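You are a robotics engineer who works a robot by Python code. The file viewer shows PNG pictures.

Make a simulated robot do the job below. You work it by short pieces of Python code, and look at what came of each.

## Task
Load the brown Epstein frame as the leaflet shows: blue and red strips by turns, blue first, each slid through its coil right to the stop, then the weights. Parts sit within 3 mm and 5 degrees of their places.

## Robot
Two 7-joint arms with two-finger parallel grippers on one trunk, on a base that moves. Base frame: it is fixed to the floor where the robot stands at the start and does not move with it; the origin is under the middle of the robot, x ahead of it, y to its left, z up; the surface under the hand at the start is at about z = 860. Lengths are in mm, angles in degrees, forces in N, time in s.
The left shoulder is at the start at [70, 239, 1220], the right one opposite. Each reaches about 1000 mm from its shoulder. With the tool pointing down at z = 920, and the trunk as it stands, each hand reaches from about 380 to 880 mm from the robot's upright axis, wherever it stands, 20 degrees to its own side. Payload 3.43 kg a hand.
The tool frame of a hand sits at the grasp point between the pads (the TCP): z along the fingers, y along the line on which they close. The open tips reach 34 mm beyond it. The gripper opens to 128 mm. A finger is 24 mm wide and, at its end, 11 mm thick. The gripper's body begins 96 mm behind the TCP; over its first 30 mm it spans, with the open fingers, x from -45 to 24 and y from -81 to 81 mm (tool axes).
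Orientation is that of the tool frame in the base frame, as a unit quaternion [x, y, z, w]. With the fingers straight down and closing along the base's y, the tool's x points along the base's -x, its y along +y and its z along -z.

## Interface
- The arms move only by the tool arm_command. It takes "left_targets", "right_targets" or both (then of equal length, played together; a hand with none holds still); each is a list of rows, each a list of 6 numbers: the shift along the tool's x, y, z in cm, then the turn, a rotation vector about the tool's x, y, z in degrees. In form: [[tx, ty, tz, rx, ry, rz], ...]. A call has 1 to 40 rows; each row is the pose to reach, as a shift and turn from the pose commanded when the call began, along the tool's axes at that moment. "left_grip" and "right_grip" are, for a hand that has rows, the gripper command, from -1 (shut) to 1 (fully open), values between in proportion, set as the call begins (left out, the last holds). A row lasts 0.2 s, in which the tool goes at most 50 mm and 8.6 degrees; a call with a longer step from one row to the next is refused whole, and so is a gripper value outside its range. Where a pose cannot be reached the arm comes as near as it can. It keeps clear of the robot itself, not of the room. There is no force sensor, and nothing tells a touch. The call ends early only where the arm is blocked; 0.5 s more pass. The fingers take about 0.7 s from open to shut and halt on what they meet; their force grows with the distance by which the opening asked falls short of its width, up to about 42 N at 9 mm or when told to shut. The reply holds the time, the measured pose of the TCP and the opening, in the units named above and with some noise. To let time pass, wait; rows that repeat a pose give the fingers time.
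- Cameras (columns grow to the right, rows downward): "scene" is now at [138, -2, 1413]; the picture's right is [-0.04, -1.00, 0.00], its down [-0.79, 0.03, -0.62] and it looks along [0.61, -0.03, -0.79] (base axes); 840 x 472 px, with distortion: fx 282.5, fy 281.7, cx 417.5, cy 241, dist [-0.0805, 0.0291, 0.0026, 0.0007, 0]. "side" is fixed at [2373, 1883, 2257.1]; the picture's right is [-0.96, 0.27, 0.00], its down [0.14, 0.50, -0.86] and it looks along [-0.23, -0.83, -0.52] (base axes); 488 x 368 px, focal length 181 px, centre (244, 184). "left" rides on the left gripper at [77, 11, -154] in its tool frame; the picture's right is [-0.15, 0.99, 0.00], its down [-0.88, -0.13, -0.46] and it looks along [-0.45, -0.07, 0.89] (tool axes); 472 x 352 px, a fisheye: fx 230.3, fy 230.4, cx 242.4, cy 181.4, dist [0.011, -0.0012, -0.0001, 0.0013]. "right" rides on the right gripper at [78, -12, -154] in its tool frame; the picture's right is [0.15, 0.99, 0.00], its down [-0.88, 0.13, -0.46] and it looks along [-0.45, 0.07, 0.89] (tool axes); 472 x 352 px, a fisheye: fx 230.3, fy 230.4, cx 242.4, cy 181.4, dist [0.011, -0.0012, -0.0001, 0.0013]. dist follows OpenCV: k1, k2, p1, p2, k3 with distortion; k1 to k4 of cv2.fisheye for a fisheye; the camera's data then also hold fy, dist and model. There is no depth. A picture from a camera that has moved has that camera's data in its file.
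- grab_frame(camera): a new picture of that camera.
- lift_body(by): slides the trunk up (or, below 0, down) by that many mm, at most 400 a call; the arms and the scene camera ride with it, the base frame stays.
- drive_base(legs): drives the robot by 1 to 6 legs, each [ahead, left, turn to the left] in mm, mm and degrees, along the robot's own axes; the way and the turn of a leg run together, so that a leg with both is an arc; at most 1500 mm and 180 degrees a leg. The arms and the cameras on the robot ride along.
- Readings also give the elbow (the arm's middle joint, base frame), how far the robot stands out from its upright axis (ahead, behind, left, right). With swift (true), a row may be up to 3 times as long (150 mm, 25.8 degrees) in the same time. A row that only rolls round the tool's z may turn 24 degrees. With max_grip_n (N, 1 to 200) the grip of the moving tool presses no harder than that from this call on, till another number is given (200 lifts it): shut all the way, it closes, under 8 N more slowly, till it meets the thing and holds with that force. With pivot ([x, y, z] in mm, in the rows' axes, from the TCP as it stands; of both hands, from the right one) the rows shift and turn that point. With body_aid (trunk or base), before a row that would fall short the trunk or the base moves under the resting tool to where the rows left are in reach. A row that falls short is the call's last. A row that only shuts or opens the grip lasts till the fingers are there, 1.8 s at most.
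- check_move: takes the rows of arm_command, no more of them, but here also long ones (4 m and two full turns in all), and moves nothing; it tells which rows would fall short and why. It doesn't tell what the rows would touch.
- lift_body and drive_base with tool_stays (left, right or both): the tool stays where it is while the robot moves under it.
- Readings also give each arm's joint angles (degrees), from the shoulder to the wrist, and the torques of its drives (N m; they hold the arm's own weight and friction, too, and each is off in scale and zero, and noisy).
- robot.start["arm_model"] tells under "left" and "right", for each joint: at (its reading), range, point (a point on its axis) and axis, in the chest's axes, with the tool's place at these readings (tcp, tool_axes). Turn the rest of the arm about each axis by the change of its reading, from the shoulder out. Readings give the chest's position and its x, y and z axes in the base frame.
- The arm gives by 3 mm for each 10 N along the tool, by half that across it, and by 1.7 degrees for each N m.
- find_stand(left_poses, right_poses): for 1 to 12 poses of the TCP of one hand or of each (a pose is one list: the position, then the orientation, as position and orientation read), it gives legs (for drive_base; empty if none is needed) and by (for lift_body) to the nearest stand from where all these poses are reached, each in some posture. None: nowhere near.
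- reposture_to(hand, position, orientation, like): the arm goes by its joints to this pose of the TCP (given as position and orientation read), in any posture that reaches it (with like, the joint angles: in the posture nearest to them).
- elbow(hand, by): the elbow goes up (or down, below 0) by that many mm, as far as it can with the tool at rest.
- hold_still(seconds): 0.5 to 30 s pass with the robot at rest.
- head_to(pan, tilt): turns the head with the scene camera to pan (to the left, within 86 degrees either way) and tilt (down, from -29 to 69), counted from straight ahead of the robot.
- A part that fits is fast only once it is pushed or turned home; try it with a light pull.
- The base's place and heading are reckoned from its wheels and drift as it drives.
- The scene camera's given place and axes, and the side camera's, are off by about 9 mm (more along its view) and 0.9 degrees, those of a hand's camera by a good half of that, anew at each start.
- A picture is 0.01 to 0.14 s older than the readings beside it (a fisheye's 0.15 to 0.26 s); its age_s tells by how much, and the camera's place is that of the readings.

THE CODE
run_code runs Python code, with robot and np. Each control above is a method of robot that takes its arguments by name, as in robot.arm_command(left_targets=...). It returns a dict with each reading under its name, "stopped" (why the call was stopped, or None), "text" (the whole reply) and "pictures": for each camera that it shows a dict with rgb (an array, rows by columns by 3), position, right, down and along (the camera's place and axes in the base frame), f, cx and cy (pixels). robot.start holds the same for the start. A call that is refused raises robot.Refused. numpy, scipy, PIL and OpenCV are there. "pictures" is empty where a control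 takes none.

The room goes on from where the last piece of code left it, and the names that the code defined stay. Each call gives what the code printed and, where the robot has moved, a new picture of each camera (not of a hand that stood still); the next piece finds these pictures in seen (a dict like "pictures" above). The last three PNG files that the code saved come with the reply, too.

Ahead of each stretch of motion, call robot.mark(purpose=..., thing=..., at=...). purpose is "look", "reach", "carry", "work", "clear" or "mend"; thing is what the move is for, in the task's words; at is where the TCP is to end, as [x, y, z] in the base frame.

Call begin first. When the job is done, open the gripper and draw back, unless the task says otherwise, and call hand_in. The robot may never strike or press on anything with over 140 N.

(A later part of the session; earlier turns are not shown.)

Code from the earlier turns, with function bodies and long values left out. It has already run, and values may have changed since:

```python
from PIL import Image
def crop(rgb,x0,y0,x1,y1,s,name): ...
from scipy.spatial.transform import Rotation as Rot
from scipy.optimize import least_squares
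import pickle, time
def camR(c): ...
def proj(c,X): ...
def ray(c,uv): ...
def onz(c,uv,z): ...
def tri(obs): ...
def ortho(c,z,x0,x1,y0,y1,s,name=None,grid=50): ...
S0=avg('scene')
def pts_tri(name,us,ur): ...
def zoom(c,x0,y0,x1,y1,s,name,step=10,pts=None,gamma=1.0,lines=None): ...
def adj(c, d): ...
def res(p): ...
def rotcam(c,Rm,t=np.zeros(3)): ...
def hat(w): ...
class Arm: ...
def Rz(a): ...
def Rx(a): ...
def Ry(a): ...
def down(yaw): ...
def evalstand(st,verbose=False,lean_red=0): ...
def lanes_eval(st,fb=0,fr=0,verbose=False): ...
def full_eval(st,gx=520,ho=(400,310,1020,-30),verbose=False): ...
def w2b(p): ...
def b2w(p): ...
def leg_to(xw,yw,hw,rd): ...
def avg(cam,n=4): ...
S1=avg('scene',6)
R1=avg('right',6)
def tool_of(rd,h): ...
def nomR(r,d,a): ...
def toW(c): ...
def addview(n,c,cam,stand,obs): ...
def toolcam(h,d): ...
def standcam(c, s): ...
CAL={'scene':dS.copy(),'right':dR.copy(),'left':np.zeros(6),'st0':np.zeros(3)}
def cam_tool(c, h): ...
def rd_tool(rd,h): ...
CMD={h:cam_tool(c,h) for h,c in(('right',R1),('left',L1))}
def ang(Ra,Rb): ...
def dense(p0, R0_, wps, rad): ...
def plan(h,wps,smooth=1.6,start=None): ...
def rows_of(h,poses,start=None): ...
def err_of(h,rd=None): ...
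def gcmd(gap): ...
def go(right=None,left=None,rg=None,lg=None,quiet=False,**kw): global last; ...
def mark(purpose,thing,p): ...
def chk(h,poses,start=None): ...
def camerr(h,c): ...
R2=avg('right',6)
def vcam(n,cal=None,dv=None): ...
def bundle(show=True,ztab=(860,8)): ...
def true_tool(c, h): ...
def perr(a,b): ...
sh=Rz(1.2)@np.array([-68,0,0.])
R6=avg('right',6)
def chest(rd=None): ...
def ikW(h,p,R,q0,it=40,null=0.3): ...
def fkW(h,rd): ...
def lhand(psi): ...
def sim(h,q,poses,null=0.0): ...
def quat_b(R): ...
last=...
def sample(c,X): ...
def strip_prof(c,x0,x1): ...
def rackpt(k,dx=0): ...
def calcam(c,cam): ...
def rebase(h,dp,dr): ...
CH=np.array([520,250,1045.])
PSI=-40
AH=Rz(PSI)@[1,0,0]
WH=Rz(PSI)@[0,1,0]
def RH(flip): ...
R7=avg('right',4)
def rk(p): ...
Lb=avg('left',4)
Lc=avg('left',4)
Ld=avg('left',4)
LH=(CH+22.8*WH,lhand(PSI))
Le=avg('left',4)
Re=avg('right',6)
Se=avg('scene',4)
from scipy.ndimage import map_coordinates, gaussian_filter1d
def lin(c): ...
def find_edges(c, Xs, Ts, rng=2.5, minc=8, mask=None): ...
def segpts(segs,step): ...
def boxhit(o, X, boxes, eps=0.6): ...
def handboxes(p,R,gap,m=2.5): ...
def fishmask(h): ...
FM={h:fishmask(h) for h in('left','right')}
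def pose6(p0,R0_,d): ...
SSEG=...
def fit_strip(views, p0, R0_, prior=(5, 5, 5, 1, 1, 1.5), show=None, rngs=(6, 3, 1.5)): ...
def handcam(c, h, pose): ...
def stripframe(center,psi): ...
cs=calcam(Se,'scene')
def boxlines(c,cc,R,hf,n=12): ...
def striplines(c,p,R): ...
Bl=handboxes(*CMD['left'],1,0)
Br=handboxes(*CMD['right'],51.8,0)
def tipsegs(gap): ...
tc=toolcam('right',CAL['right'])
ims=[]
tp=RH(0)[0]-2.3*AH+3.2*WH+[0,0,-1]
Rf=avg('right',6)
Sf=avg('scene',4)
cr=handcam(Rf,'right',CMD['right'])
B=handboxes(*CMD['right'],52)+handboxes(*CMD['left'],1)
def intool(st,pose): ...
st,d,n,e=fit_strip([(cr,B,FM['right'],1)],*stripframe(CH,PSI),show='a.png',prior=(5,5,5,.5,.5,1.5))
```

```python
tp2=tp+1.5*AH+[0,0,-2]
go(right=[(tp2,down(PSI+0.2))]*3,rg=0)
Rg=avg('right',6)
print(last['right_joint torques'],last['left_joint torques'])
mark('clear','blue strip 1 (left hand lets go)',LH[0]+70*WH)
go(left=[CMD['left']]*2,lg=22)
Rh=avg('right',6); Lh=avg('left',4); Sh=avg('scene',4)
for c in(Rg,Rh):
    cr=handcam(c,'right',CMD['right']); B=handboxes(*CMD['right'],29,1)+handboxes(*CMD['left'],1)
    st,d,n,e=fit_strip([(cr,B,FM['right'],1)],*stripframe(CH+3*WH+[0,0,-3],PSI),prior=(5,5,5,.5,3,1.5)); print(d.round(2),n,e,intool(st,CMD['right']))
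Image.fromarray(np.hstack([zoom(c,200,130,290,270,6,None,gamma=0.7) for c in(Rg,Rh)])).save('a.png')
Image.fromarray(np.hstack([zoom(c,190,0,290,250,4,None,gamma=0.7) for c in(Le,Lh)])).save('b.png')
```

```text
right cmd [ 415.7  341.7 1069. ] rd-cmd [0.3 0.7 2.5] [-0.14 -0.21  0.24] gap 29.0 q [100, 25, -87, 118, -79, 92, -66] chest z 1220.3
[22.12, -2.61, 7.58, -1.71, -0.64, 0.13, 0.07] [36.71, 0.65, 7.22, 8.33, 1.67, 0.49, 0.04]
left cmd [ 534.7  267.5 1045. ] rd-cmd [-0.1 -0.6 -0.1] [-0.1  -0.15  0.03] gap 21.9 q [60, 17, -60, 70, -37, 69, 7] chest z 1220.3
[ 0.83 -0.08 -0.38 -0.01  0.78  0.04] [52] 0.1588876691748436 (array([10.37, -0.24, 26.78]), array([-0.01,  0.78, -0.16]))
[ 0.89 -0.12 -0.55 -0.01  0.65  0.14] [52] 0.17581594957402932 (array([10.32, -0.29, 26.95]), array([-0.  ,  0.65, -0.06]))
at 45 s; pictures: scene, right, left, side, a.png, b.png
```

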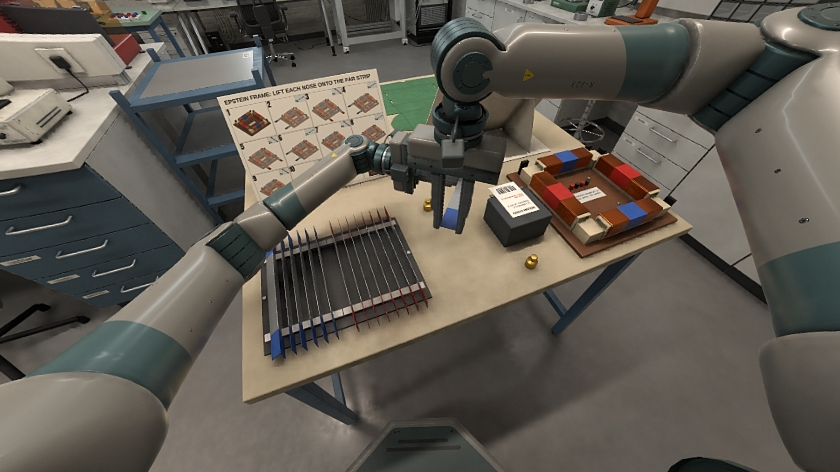

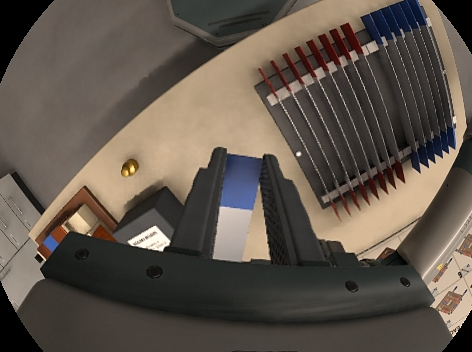

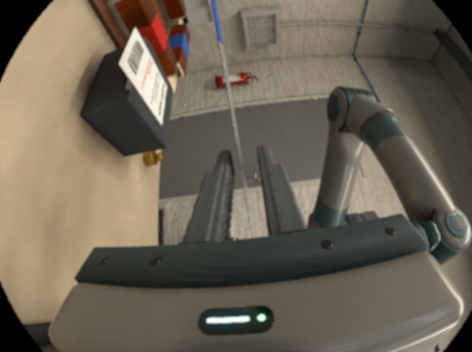

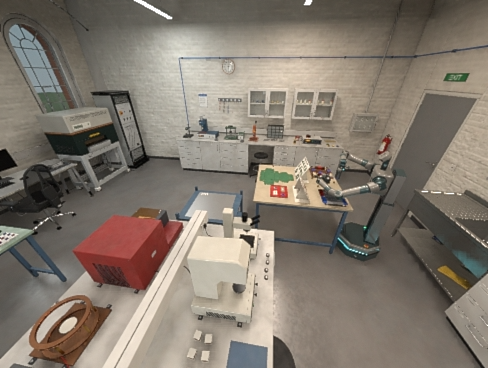

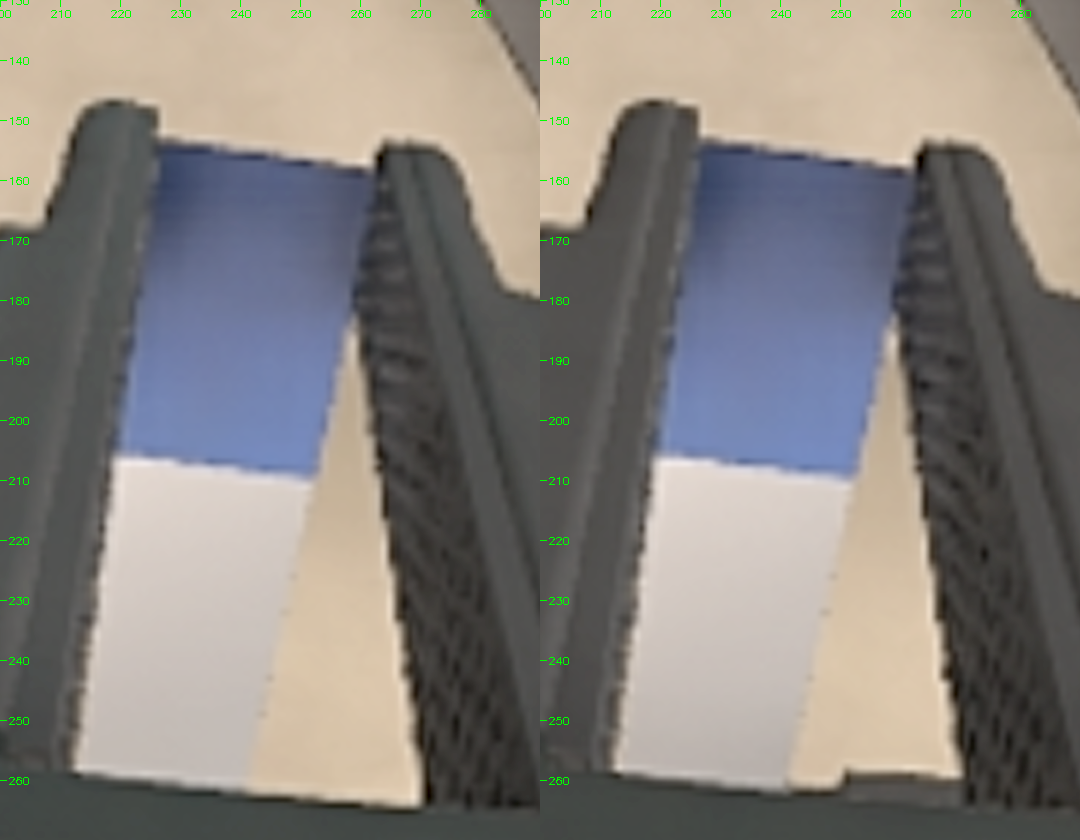

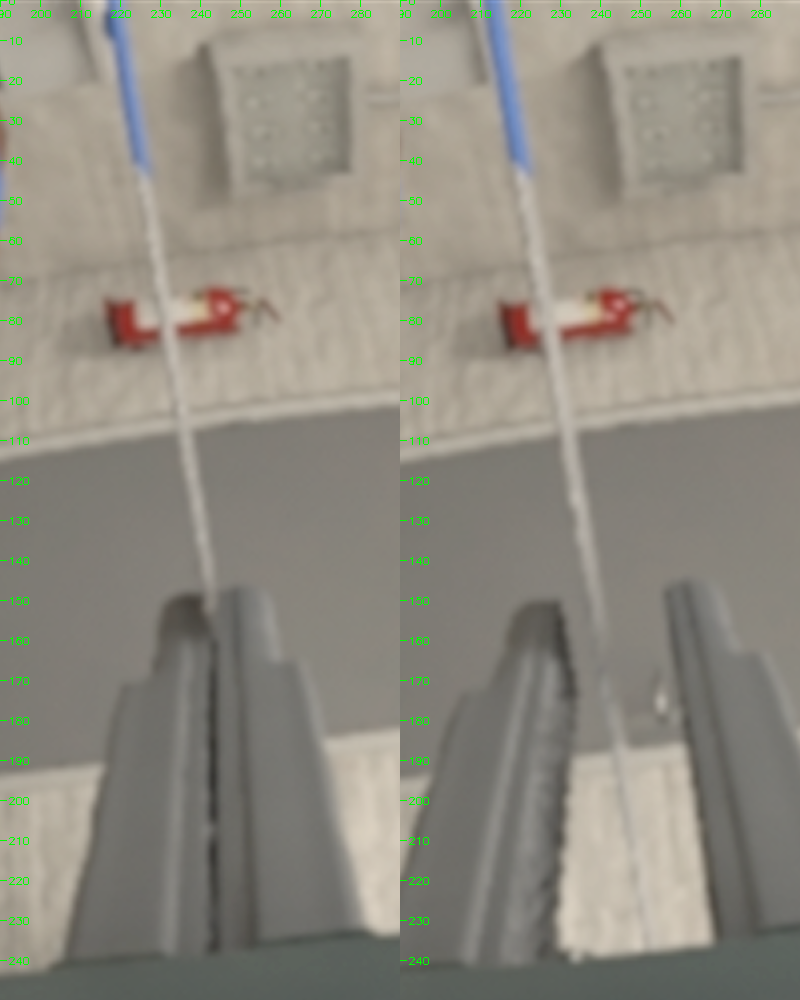

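```python
LB=(LH[0]+90*WH,LH[1])
mark('clear','blue strip 1 (left hand lets go)',LB[0])
go(left=plan('left',[(LB[0],LB[1],35)],1.2))
Li=avg('left',6); Ri=avg('right',6); Si=avg('scene',4)
zoom(Li,170,0,330,260,4,'a.png',gamma=0.8)
cr=handcam(Ri,'right',CMD['right']); B=handboxes(*CMD['right'],29,1)+handboxes(*CMD['left'],22)
st,d,n,e=fit_strip([(cr,B,FM['right'],1)],*stripframe(CH+3*WH+[0,0,-3],PSI),prior=(5,5,5,.5,3,1.5)); print(d.round(2),n,e,intool(st,CMD['right']))
print(camerr('right',Ri),camerr('left',Li))
```

```text
left cmd [ 592.5  336.4 1045. ] rd-cmd [ 2.4 -1.   1.7] [-0.1  -0.15  0.03] gap 21.9 q [62, 21, -58, 62, -34, 80, 4] chest z 1220.3
[ 0.93 -0.13 -0.65 -0.    0.63  0.2 ] [52] 0.13341507639146707 (array([10.27, -0.3 , 27.05]), array([-0.  ,  0.63, -0.  ]))
(array([ 1.41, -1.63, -0.8 ]), array([0.044, 0.144, 0.179])) (array([2.23, 0.17, 3.35]), array([-0.081, -0.16 ,  0.077]))
at 47 s; pictures: scene, left, side, a.png
```

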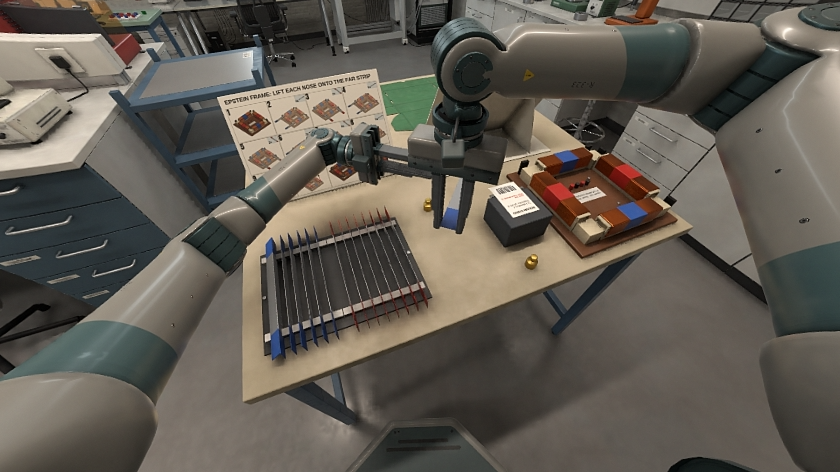

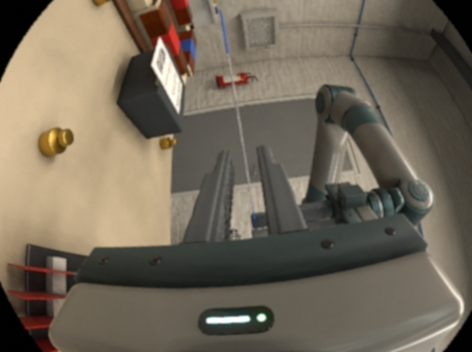

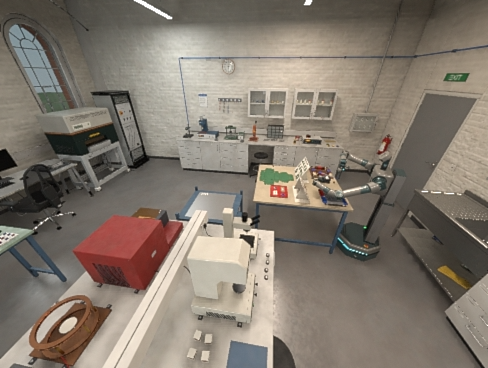

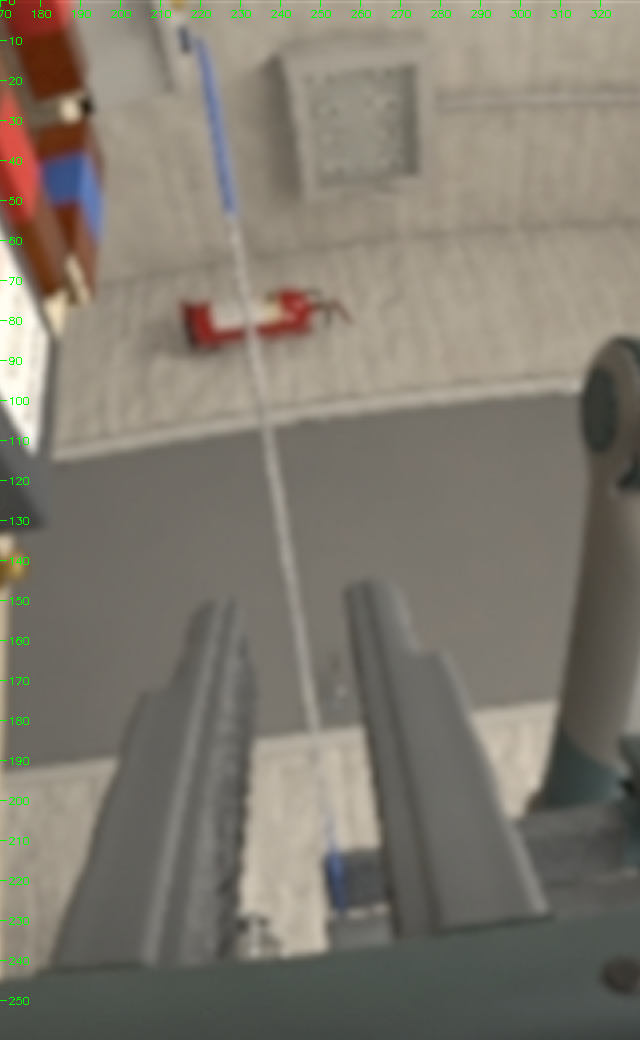

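```python
def side_profile(c,zt,xs,col='blue',rng=9,plot=None):
    # height (left tool y) of the strip, seen edge-on in the plane tool z = zt
    tc=toolcam('left',CAL['left']); tc['rgb']=c['rgb']; ys=np.arange(-rng-3,rng+3,0.1); out=[]
    for x in xs:
        G=np.stack(np.meshgrid(np.linspace(x-5,x+5,7),ys,[zt],indexing='ij'),-1)[:,:,0]
        v=sample(tc,G).mean(0)
        s={'blue':v[:,2]-v[:,0],'red':v[:,0]-v[:,1],'grey':v.mean(1)}[col]
        s=gaussian_filter1d(s,4)-gaussian_filter1d(s,30); s[:30]=s[-30:]=0
        i=s.argmax(); m=np.abs(ys-ys[i])<2.5; w=np.clip(s[m]-0.4*s[i],0,None); out.append((x,round((ys[m]*w).sum()/w.sum(),2),round(s[i])))
    return out
def pr(o): print([tuple(float(a) for a in t) for t in o])
pr(side_profile(Le,19.5,[110,120,130])+side_profile(Le,19.5,[20,30,40],'grey'))
pr(side_profile(Lh,19.5,[110,120,130])+side_profile(Lh,19.5,[20,30,40],'grey'))
pr(side_profile(Li,109.5,[110,120,130,140])+side_profile(Li,109.5,[-40,-20,0,20,40],'grey')+side_profile(Li,109.5,[-108,-118,-128]))
tc=toolcam('left',CAL['left'])
for uv,zt in(((251.5,230),89),((250.7,215),129)):
    d=ray(tc,uv); print(tc['position']+d*(zt-tc['position'][2])/d[2])
zoom(Li,235,195,275,245,20,'a.png',gamma=0.8,step=5)
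```

```text
[(110.0, 0.12, 56.0), (120.0, 0.07, 56.0), (130.0, -0.1, 48.0), (20.0, 0.66, 21.0), (30.0, 0.58, 28.0), (40.0, 0.45, 31.0)]
[(110.0, -3.61, 63.0), (120.0, -3.72, 61.0), (130.0, -3.79, 59.0), (20.0, -2.61, 20.0), (30.0, -2.77, 29.0), (40.0, -2.97, 34.0)]
[(110.0, -4.74, 32.0), (120.0, -4.82, 33.0), (130.0, -4.85, 34.0), (140.0, -4.98, 33.0), (-40.0, -3.74, 20.0), (-20.0, -3.7, 17.0), (0.0, -4.08, 23.0), (20.0, -4.04, 26.0), (40.0, -3.42, 6.0), (-108.0, -3.38, 15.0), (-118.0, -3.63, 19.0), (-128.0, -3.83, 13.0)]
[-122.86262036   -8.03005682   89.        ]
[-125.98839447   -8.69752817  129.        ]
at 47 s; pictures: a.png
```

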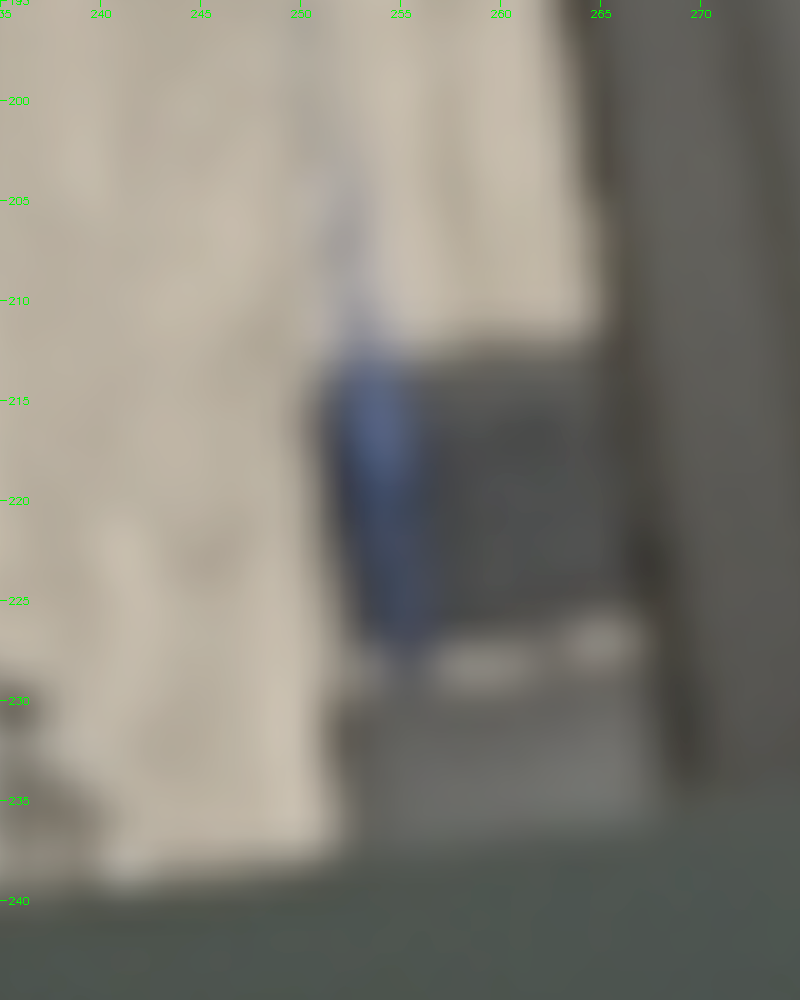

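```python
a=zoom(R6,75,100,145,175,10,None,gamma=0.7); b=zoom(R1,62,110,112,157,15,None,gamma=0.7)
o=np.zeros((750,1450,3),np.uint8); o[:750,:700]=a; o[:705,700:]=b; Image.fromarray(o).save('a.png')
zoom(S1,565,203,620,248,20,'b.png',gamma=0.7,step=5)
zoom(Li,165,0,205,100,10,'c.png',gamma=0.7)
```

```text
at 47 s; pictures: a.png, b.png, c.png
```

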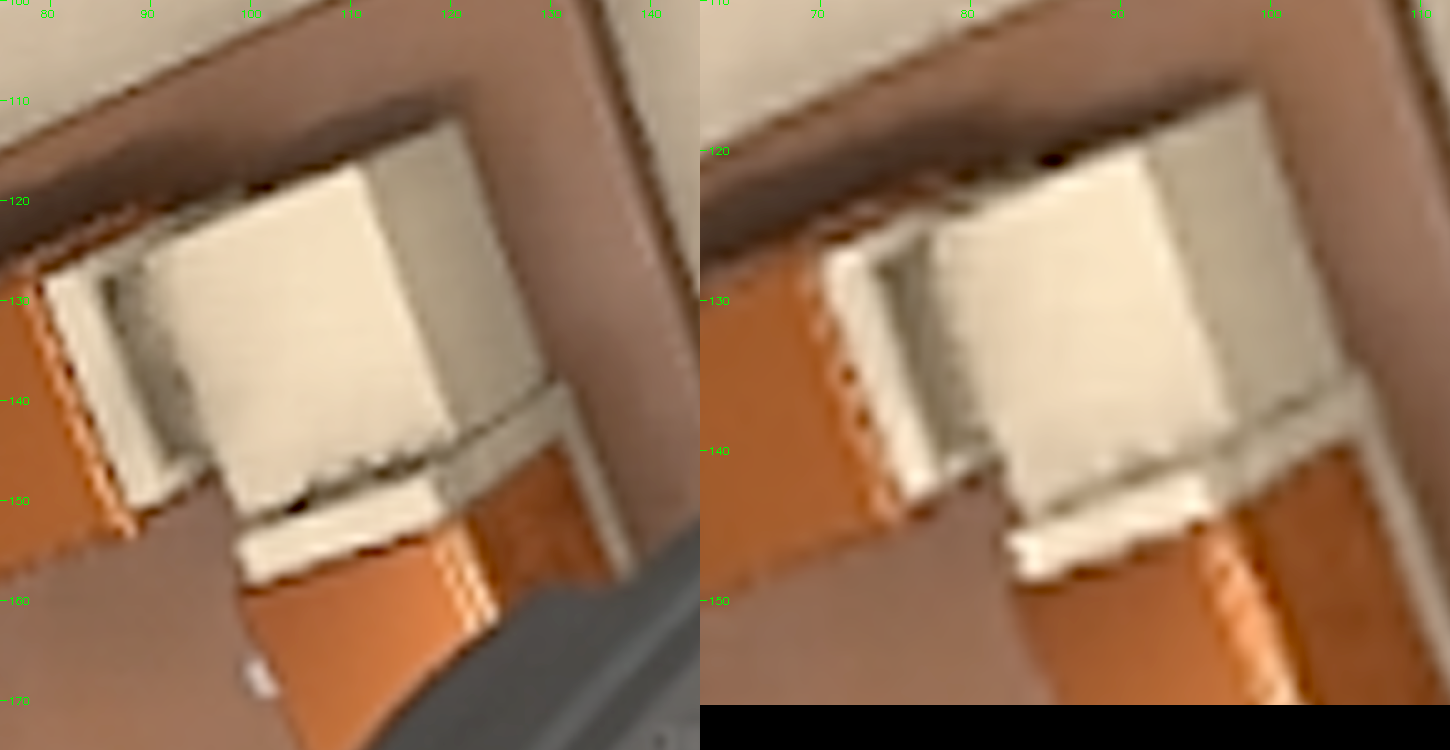

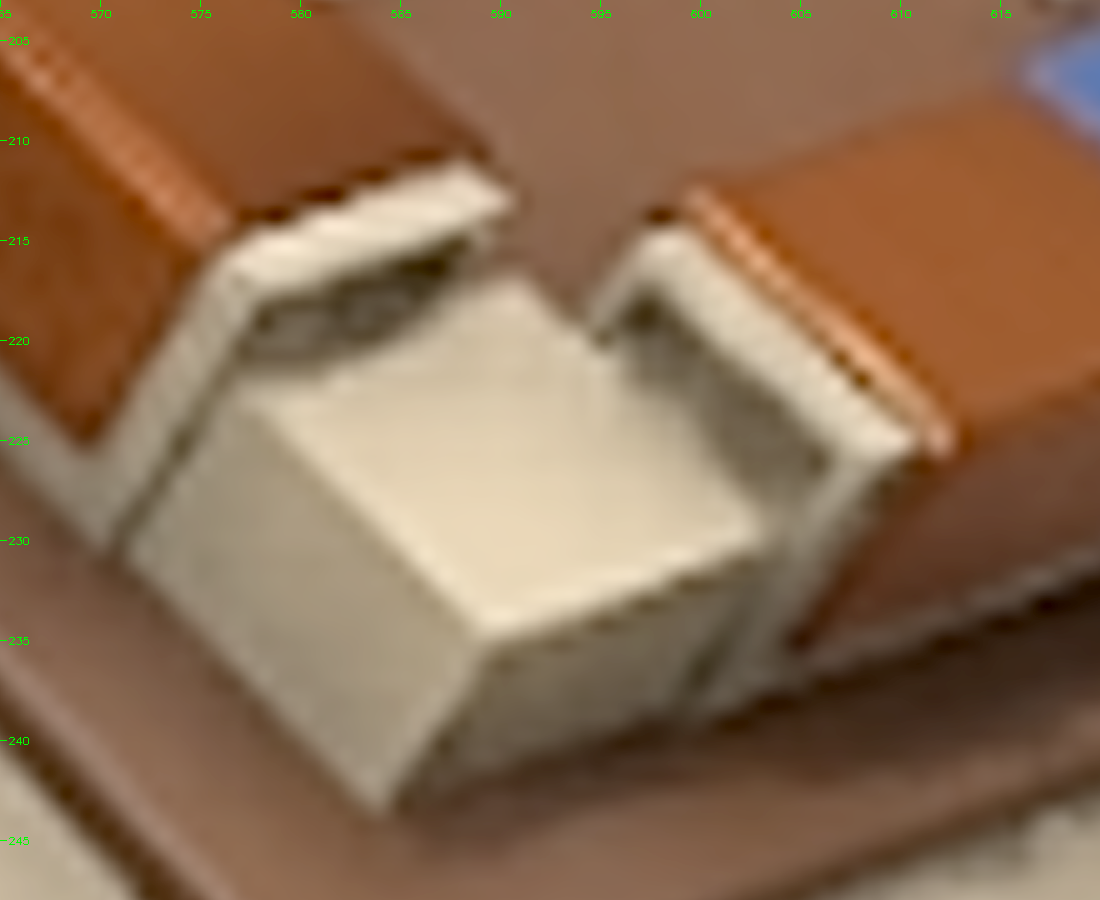

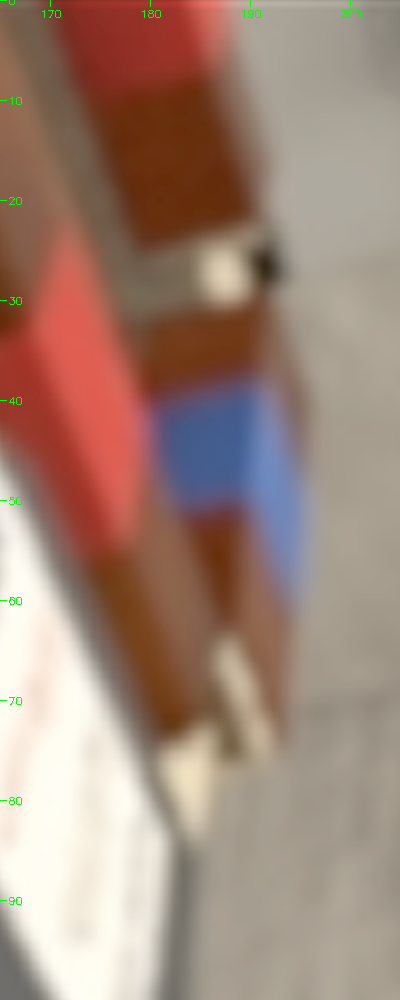

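```python
FP=dict(x=520.6,y=-160.8,z=898.5,yaw=1.35,b=17.,tw=20.,th=17.,tl=102.,ti=17.,ih=14.,wl=95.,ww=23.,wh=21.,bl=29.,bw=23.5,bh=21.4,ph=169.5,pz=-32.5,lx=20.3,ly=53.,s0=150.,s1=158.,sw=11.,sh=22.,wb=-25.)
def fpose(P): return np.array([P['x'],P['y'],P['z']]),Rz(P['yaw'])
def fmodel(P):
    g=type('o',(),P); S=[];B=[]
    def bx(x0,x1,y0,y1,z0,z1): B.append((np.array([x0+x1,y0+y1,z0+z1])/2,np.eye(3),np.abs([x1-x0,y1-y0,z1-z0])/2))
    def seg(a,b,t,m=2.5):
        a=np.array(a,float);b=np.array(b,float);d=(b-a)/np.linalg.norm(b-a); S.append((a+m*d,b-m*d,t))
    for sx in(-1,1):
        seg((sx*g.ph,-g.ph,g.pz),(sx*g.ph,g.ph,g.pz),'plate'); seg((-g.ph,sx*g.ph,g.pz),(g.ph,sx*g.ph,g.pz),'plate')
        seg((sx*g.lx,-g.ly,g.pz+.3),(sx*g.lx,g.ly,g.pz+.3),'label'); seg((-g.lx,sx*g.ly,g.pz+.3),(g.lx,sx*g.ly,g.pz+.3),'label')
        for sy in(-1,1):
            o=125+g.b; bx(sx*(125-g.b),sx*o,sy*(125-g.b),sy*o,g.pz,0)
            seg((sx*o,sy*o,0),(sx*o,sy*g.tl,0),'block'); seg((sx*o,sy*o,0),(sx*g.tl,sy*o,0),'block'); seg((sx*o,sy*o,0),(sx*o,sy*o,g.pz),'blockv')
    for ax in(0,1):   # 0: blue (along y), 1: red (along x)
        def Q(l,w,z): return (w,l,z) if ax==0 else (l,w,z)   # l along, w across
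        def bq(l0,l1,w0,w1,z0,z1):
            a=Q(l0,w0,z0);b=Q(l1,w1,z1); bx(a[0],b[0],a[1],b[1],z0,z1)
        for s in(-125,125):
            bq(-125+g.b,125-g.b,s-g.b,s+g.b,g.pz,0)
            bq(-g.tl,g.tl,s-g.tw,s+g.tw,g.ih,g.th); bq(-g.tl,g.tl,s-g.tw,s-g.ti,g.pz,g.th); bq(-g.tl,g.tl,s+g.ti,s+g.tw,g.pz,g.th)
            bq(-g.wl,g.wl,s-g.ww,s+g.ww,g.th,g.wh); bq(-g.wl,g.wl,s-g.ww,s-g.tw,g.wb,g.wh); bq(-g.wl,g.wl,s+g.tw,s+g.ww,g.wb,g.wh)
            for e in(-1,1):
                seg(Q(e*g.bl,s-g.bw,g.bh),Q(e*g.bl,s+g.bw,g.bh),'bandend'); seg(Q(-g.bl,s+e*g.bw,g.bh),Q(g.bl,s+e*g.bw,g.bh),'bandside')
                for f in(-1,1):
                    seg(Q(e*g.bl,s+f*g.bw,g.bh),Q(e*g.bl,s+f*g.bw,g.wb),'bandv')
                    seg(Q(e*g.tl,s+f*g.tw,g.th),Q(e*g.tl,s+f*g.tw,0),'tubev',1.5); seg(Q(e*g.tl,s+f*g.tw,g.th),Q(e*g.wl,s+f*g.tw,g.th),'tubes',1.5)
                    seg(Q(e*g.tl,s+f*g.ti,g.ih),Q(e*g.tl,s+f*g.ti,0),'inv',2)
                seg(Q(e*g.wl,s-g.ww,g.wh),Q(e*g.wl,s+g.ww,g.wh),'windend',4)
                seg(Q(e*g.tl,s-g.tw,g.th),Q(e*g.tl,s+g.tw,g.th),'tubetop'); seg(Q(e*g.tl,s-g.ti,g.ih),Q(e*g.tl,s+g.ti,g.ih),'intop')
            e=-1 if ax==0 else 1
            bq(e*g.s0,e*g.s1,s-g.sw,s+g.sw,g.pz,g.sh)
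            for l in(g.s0,g.s1): seg(Q(e*l,s-g.sw,g.sh),Q(e*l,s+g.sw,g.sh),'stop',2)
            for f in(-1,1):
                seg(Q(e*g.s0,s+f*g.sw,g.sh),Q(e*g.s1,s+f*g.sw,g.sh),'stop',1.5)
                for l in(g.s0,g.s1): seg(Q(e*l,s+f*g.sw,g.sh),Q(e*l,s+f*g.sw,g.pz),'stop',2)
    return S,B
def fboxes(P):
    o,R=fpose(P); return [(o+R@c,R,h) for c,_,h in fmodel(P)[1]]
def fpts(P,c,extra=[],step=2.,skip=()):
    S,B=fmodel(P); o,R=fpose(P)
    X,T,K=segpts([s[:2] for s in S],step); X=o+X@R.T; T=T@R.T
    ok=~boxhit(c['position'],X,[(o+R@cc,R,h-0.15) for cc,_,h in B]+list(extra),0.3); tags=np.array([s[2] for s in S])[K]
    ok&=~np.isin(tags,skip)
    return X,T,K,ok,tags
def pnp_view(n,c,cam):
    pass
c=calcam(R6,'right'); X,T,K,ok,tg=fpts(FP,c); zoom(R6,5,85,175,255,7,'a.png',pts=proj(c,X[ok]),gamma=0.8)
c=vcam('S1'); X,T,K,ok,tg=fpts(FP,c,step=4); zoom(S1,510,135,690,265,7,'b.png',pts=proj(c,X[ok]),gamma=0.8)
c=vcam('S0'); X,T,K,ok,tg=fpts(FP,c,step=4); zoom(S0,490,215,720,435,5.5,'c.png',pts=proj(c,X[ok]),gamma=0.8)
```

```text
at 47 s; pictures: a.png, b.png, c.png
```

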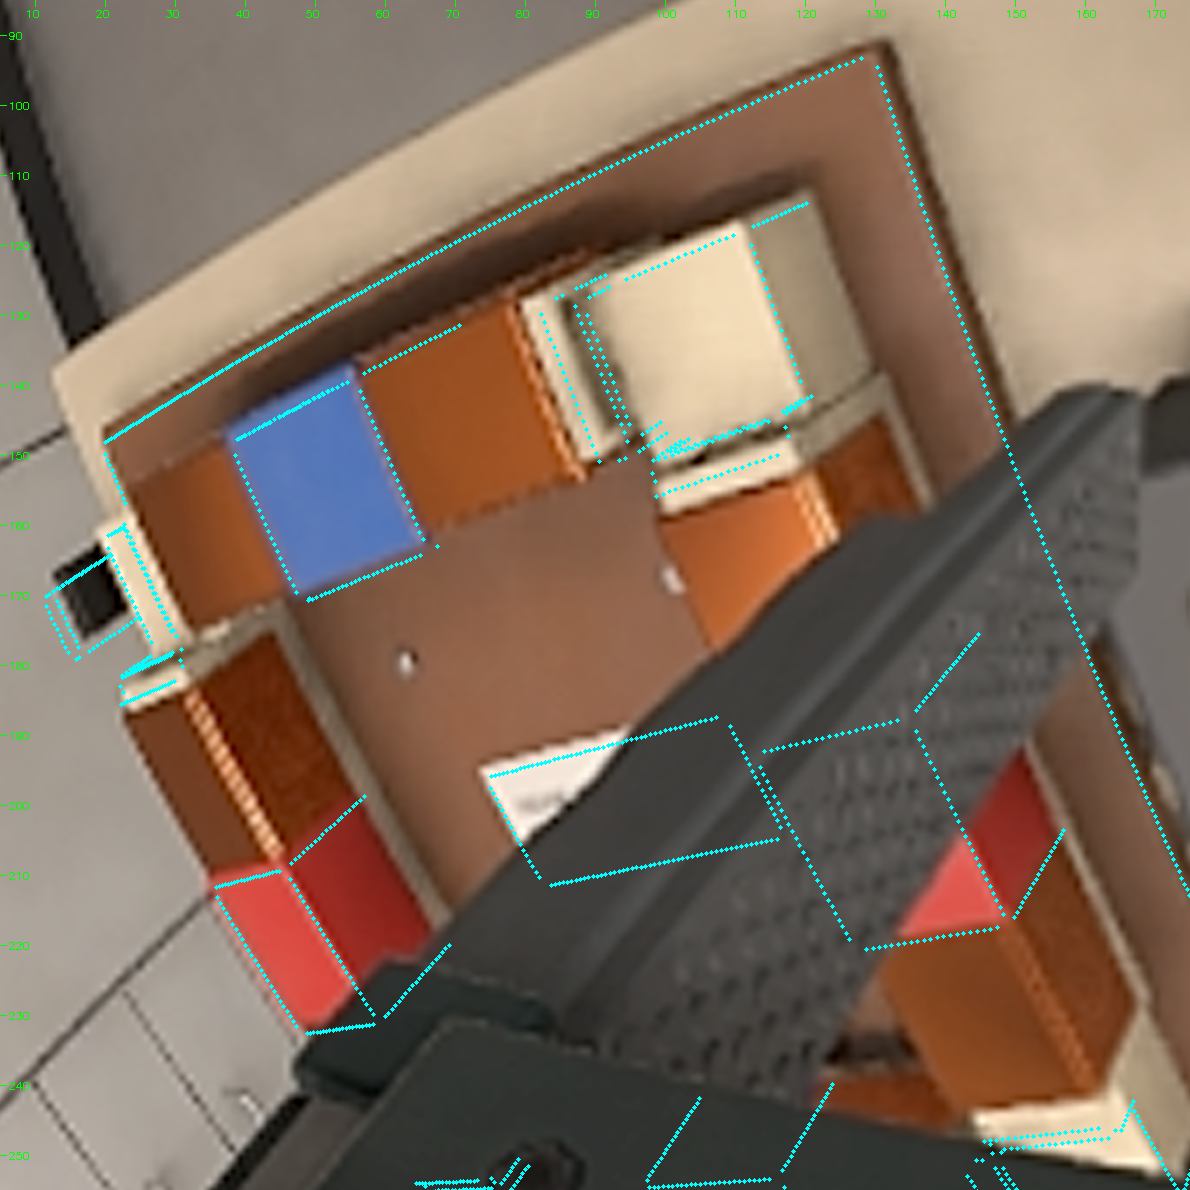

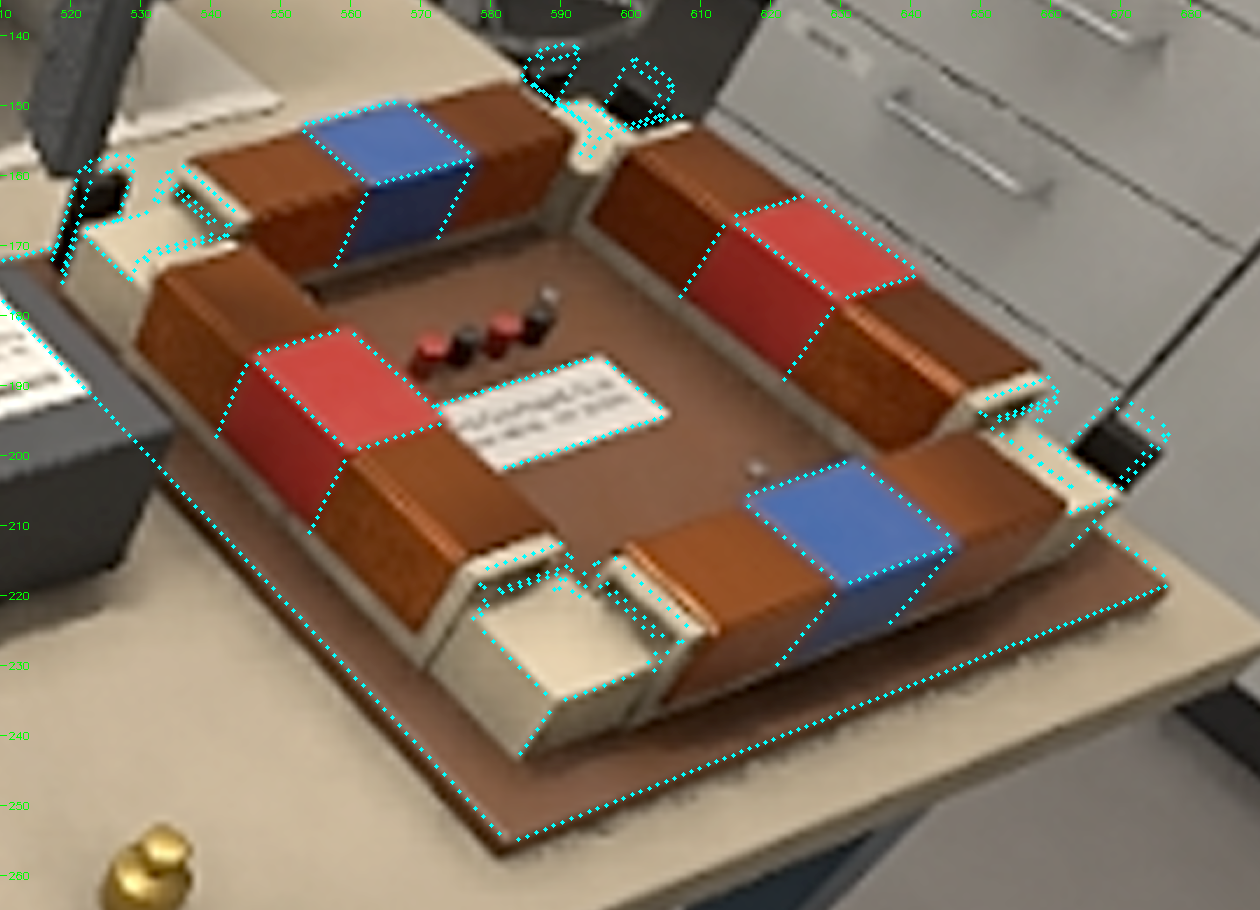

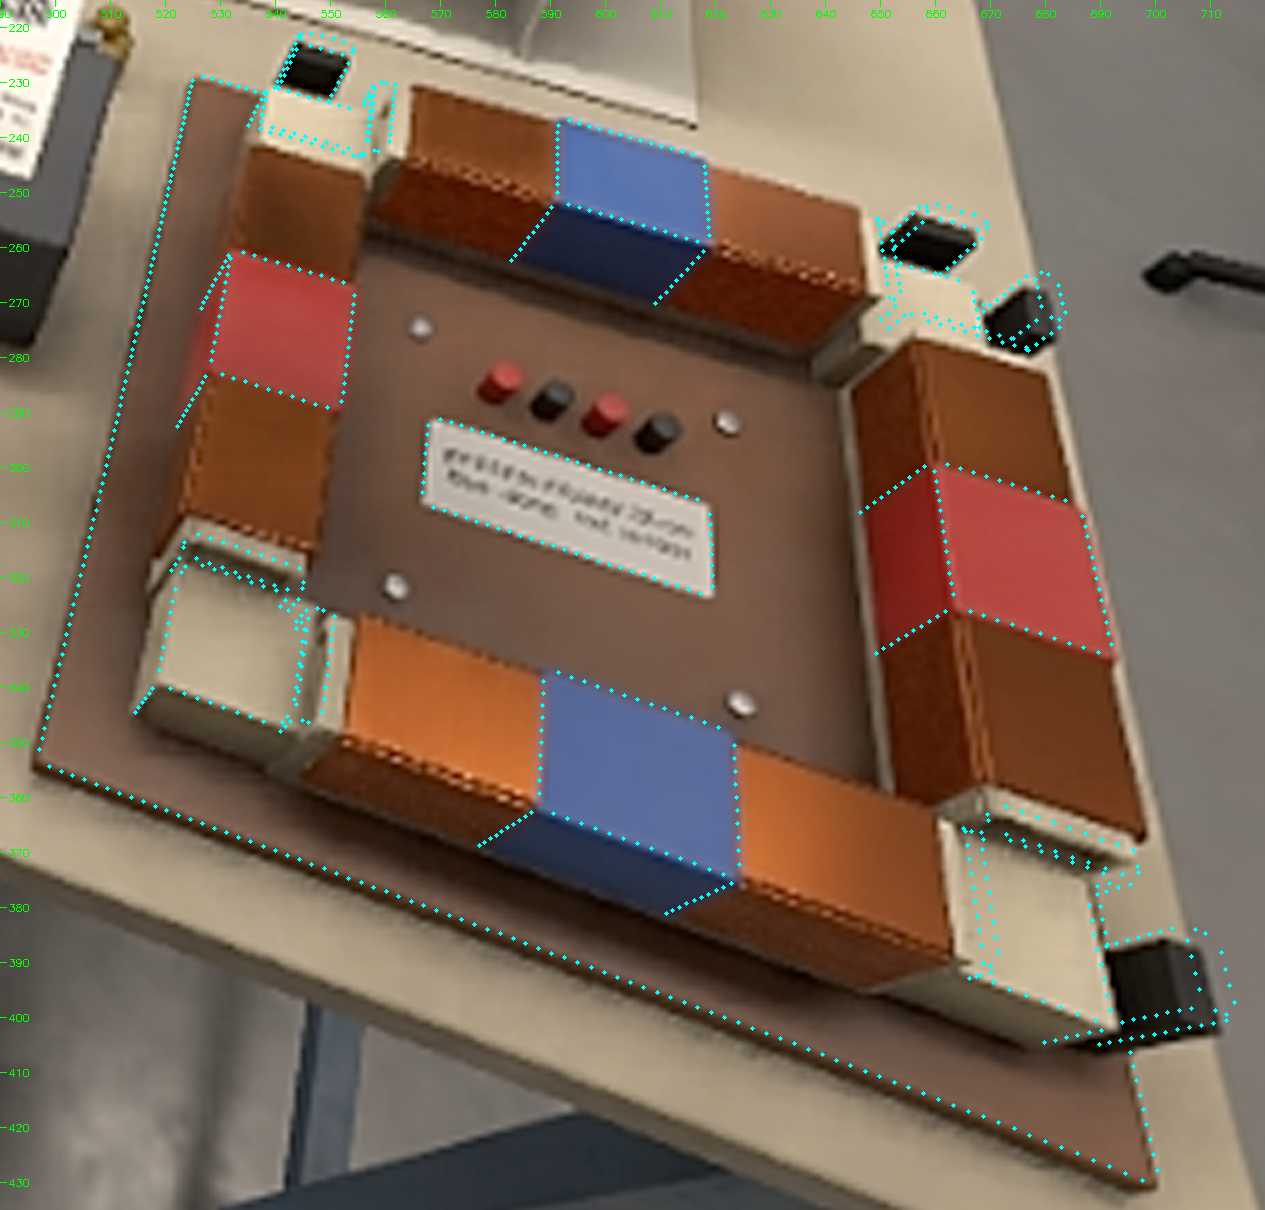

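```python
FP.update(tl=95.5,wl=88.,sh=17.,s1=157.,ph=170.)
def printerbox(sh): return [(np.array([566.5,107.5,895])+sh,Rz(1.2),np.array([57,62,37.])),(np.array([596,108,931.5])+sh,Rz(1.2),np.array([60,41,2.]))]
PB0=printerbox(np.zeros(3)); PB1=printerbox(sh)
def hb(c,gap): 
    return handboxes(*true_tool(c,'right'),gap)
FV={}
for n,cc,gap,pb in(('R0',vcam('R0'),128,PB0),('R1',vcam('R1'),128,PB0),('R2',vcam('R2'),128,PB0),('R3',vcam('R3'),128,PB0),('R6',calcam(R6,'right'),128,PB1)):
    FV[n]=dict(c=cc,B=hb(cc,gap)+pb,m=FM['right'],d=np.zeros(6))
FV['S0']=dict(c=vcam('S0'),B=PB0,m=None,d=np.zeros(6)); FV['S1']=dict(c=vcam('S1'),B=PB0+hb(vcam('R1'),128),m=None,d=np.zeros(6)); FV['Si']=dict(c=calcam(Si,'scene'),B=PB1,m=None,d=np.zeros(6))
def fit_frame(keys,views,rngs=(3,1.5,1.0),skip=()):
    for rng in rngs:
        ob={}
        S,_=fmodel(FP)
        for n in views:
            v=FV[n]; c=adj(v['c'],v['d']); X,T,K,ok,tg=fpts(FP,c,v['B'],2.5,skip+(('intop','inv','tubes','tubev') if rng>2 else ()))
            o,R=fpose(FP); Xl=(X-o)@R
            A=np.array([s[0] for s in S])[K]; Bb=np.array([s[1] for s in S])[K]; f=np.linalg.norm(Xl-A,axis=1)/np.linalg.norm(Bb-A,axis=1)
            e,nn,b,ok2=find_edges(c,X,T,rng,7,v['m']); ok&=ok2; ob[n]=(K[ok],f[ok],e[ok],nn[ok],tg[ok])
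        p0=np.array([FP[k] for k in keys])
        def res(p,split=False):
            P=dict(FP); P.update(zip(keys,p[:len(keys)])); S,_=fmodel(P); o,R=fpose(P); A=np.array([s[0] for s in S]); Bb=np.array([s[1] for s in S]); r=[]
            for j,n in enumerate(views):
                d=p[len(keys)+6*j:][:6]; K,f,e,nn,tg=ob[n]; X=o+(A[K]+(Bb[K]-A[K])*f[:,None])@R.T
                r.append(((proj(adj(FV[n]['c'],d),X)-e)*nn).sum(1)/0.3)
            if split: return r
            r.append((p[len(keys):].reshape(-1,6)/[1.2,1.2,1.2,.15,.15,.15]).ravel()*1.0); r.append((p[:len(keys)]-p0)/3)
            return np.concatenate(r)
        nd=sum(len(o[0]) for o in ob.values())
        def loss(z):
            rho=np.zeros((3,len(z))); t=1+z[:nd]; rho[0,:nd]=np.log(t)*.15; rho[1,:nd]=.15/t; rho[2,:nd]=-.15/t**2; rho[0,nd:]=z[nd:]; rho[1,nd:]=1; return rho
        sol=least_squares(res,np.r_[p0,np.concatenate([FV[n]['d'] for n in views])],loss=loss,max_nfev=15)
        FP.update(zip(keys,sol.x[:len(keys)]))
        for j,n in enumerate(views): FV[n]['d']=sol.x[len(keys)+6*j:][:6]
    for n,r in zip(views,res(sol.x,True)): print(n,len(r),(np.median(np.abs(r))*.3).round(2),FV[n]['d'].round(2))
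    print({k:round(float(v),2) for k,v in FP.items()})
t0=time.time(); KEYS=[k for k in FP if k!='wb']; fit_frame(KEYS,list(FV)); print(time.time()-t0)
def showf(n,box,s,name,step=2.5):
    v=FV[n]; c=adj(v['c'],v['d']); X,T,K,ok,tg=fpts(FP,c,v['B'],step); return zoom(c,*box,s,name,pts=proj(c,X[ok]),gamma=0.8)
showf('R6',(65,100,145,180),12,'a.png'); showf('S1',(565,203,620,248),20,'b.png'); showf('S0',(505,300,565,360),16,'c.png')
```

```text
R0 1061 0.14 [ 0.08  0.64 -0.22  0.11  0.06  0.11]
R1 870 0.15 [ 0.61 -0.11  0.07  0.15 -0.1   0.01]
R2 763 0.18 [ 0.58  0.3  -0.17  0.15 -0.02  0.08]
R3 334 0.16 [ 0.62 -0.18 -0.53  0.15  0.01  0.06]
R6 675 0.12 [-0.6   0.97  0.68 -0.02  0.09 -0.07]
S0 1439 0.12 [-0.94  0.3   0.05  0.02  0.04 -0.03]
S1 1357 0.17 [ 1.15 -0.    0.53  0.04 -0.03  0.02]
Si 1349 0.17 [ 0.92  0.21  0.16 -0.    0.    0.01]
{'x': 519.17, 'y': -160.33, 'z': 900.86, 'yaw': 1.2, 'b': 16.94, 'tw': 19.78, 'th': 14.93, 'tl': 94.7, 'ti': 19.85, 'ih': 14.62, 'wl': 88.36, 'ww': 22.95, 'wh': 18.14, 'bl': 29.02, 'bw': 23.89, 'bh': 19.9, 'ph': 170.95, 'pz': -40.76, 'lx': 20.78, 'ly': 59.91, 's0': 150.82, 's1': 159.71, 'sw': 11.52, 'sh': 11.51, 'wb': -25.0}
12.757726192474365
at 47 s; pictures: a.png, b.png, c.png
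```

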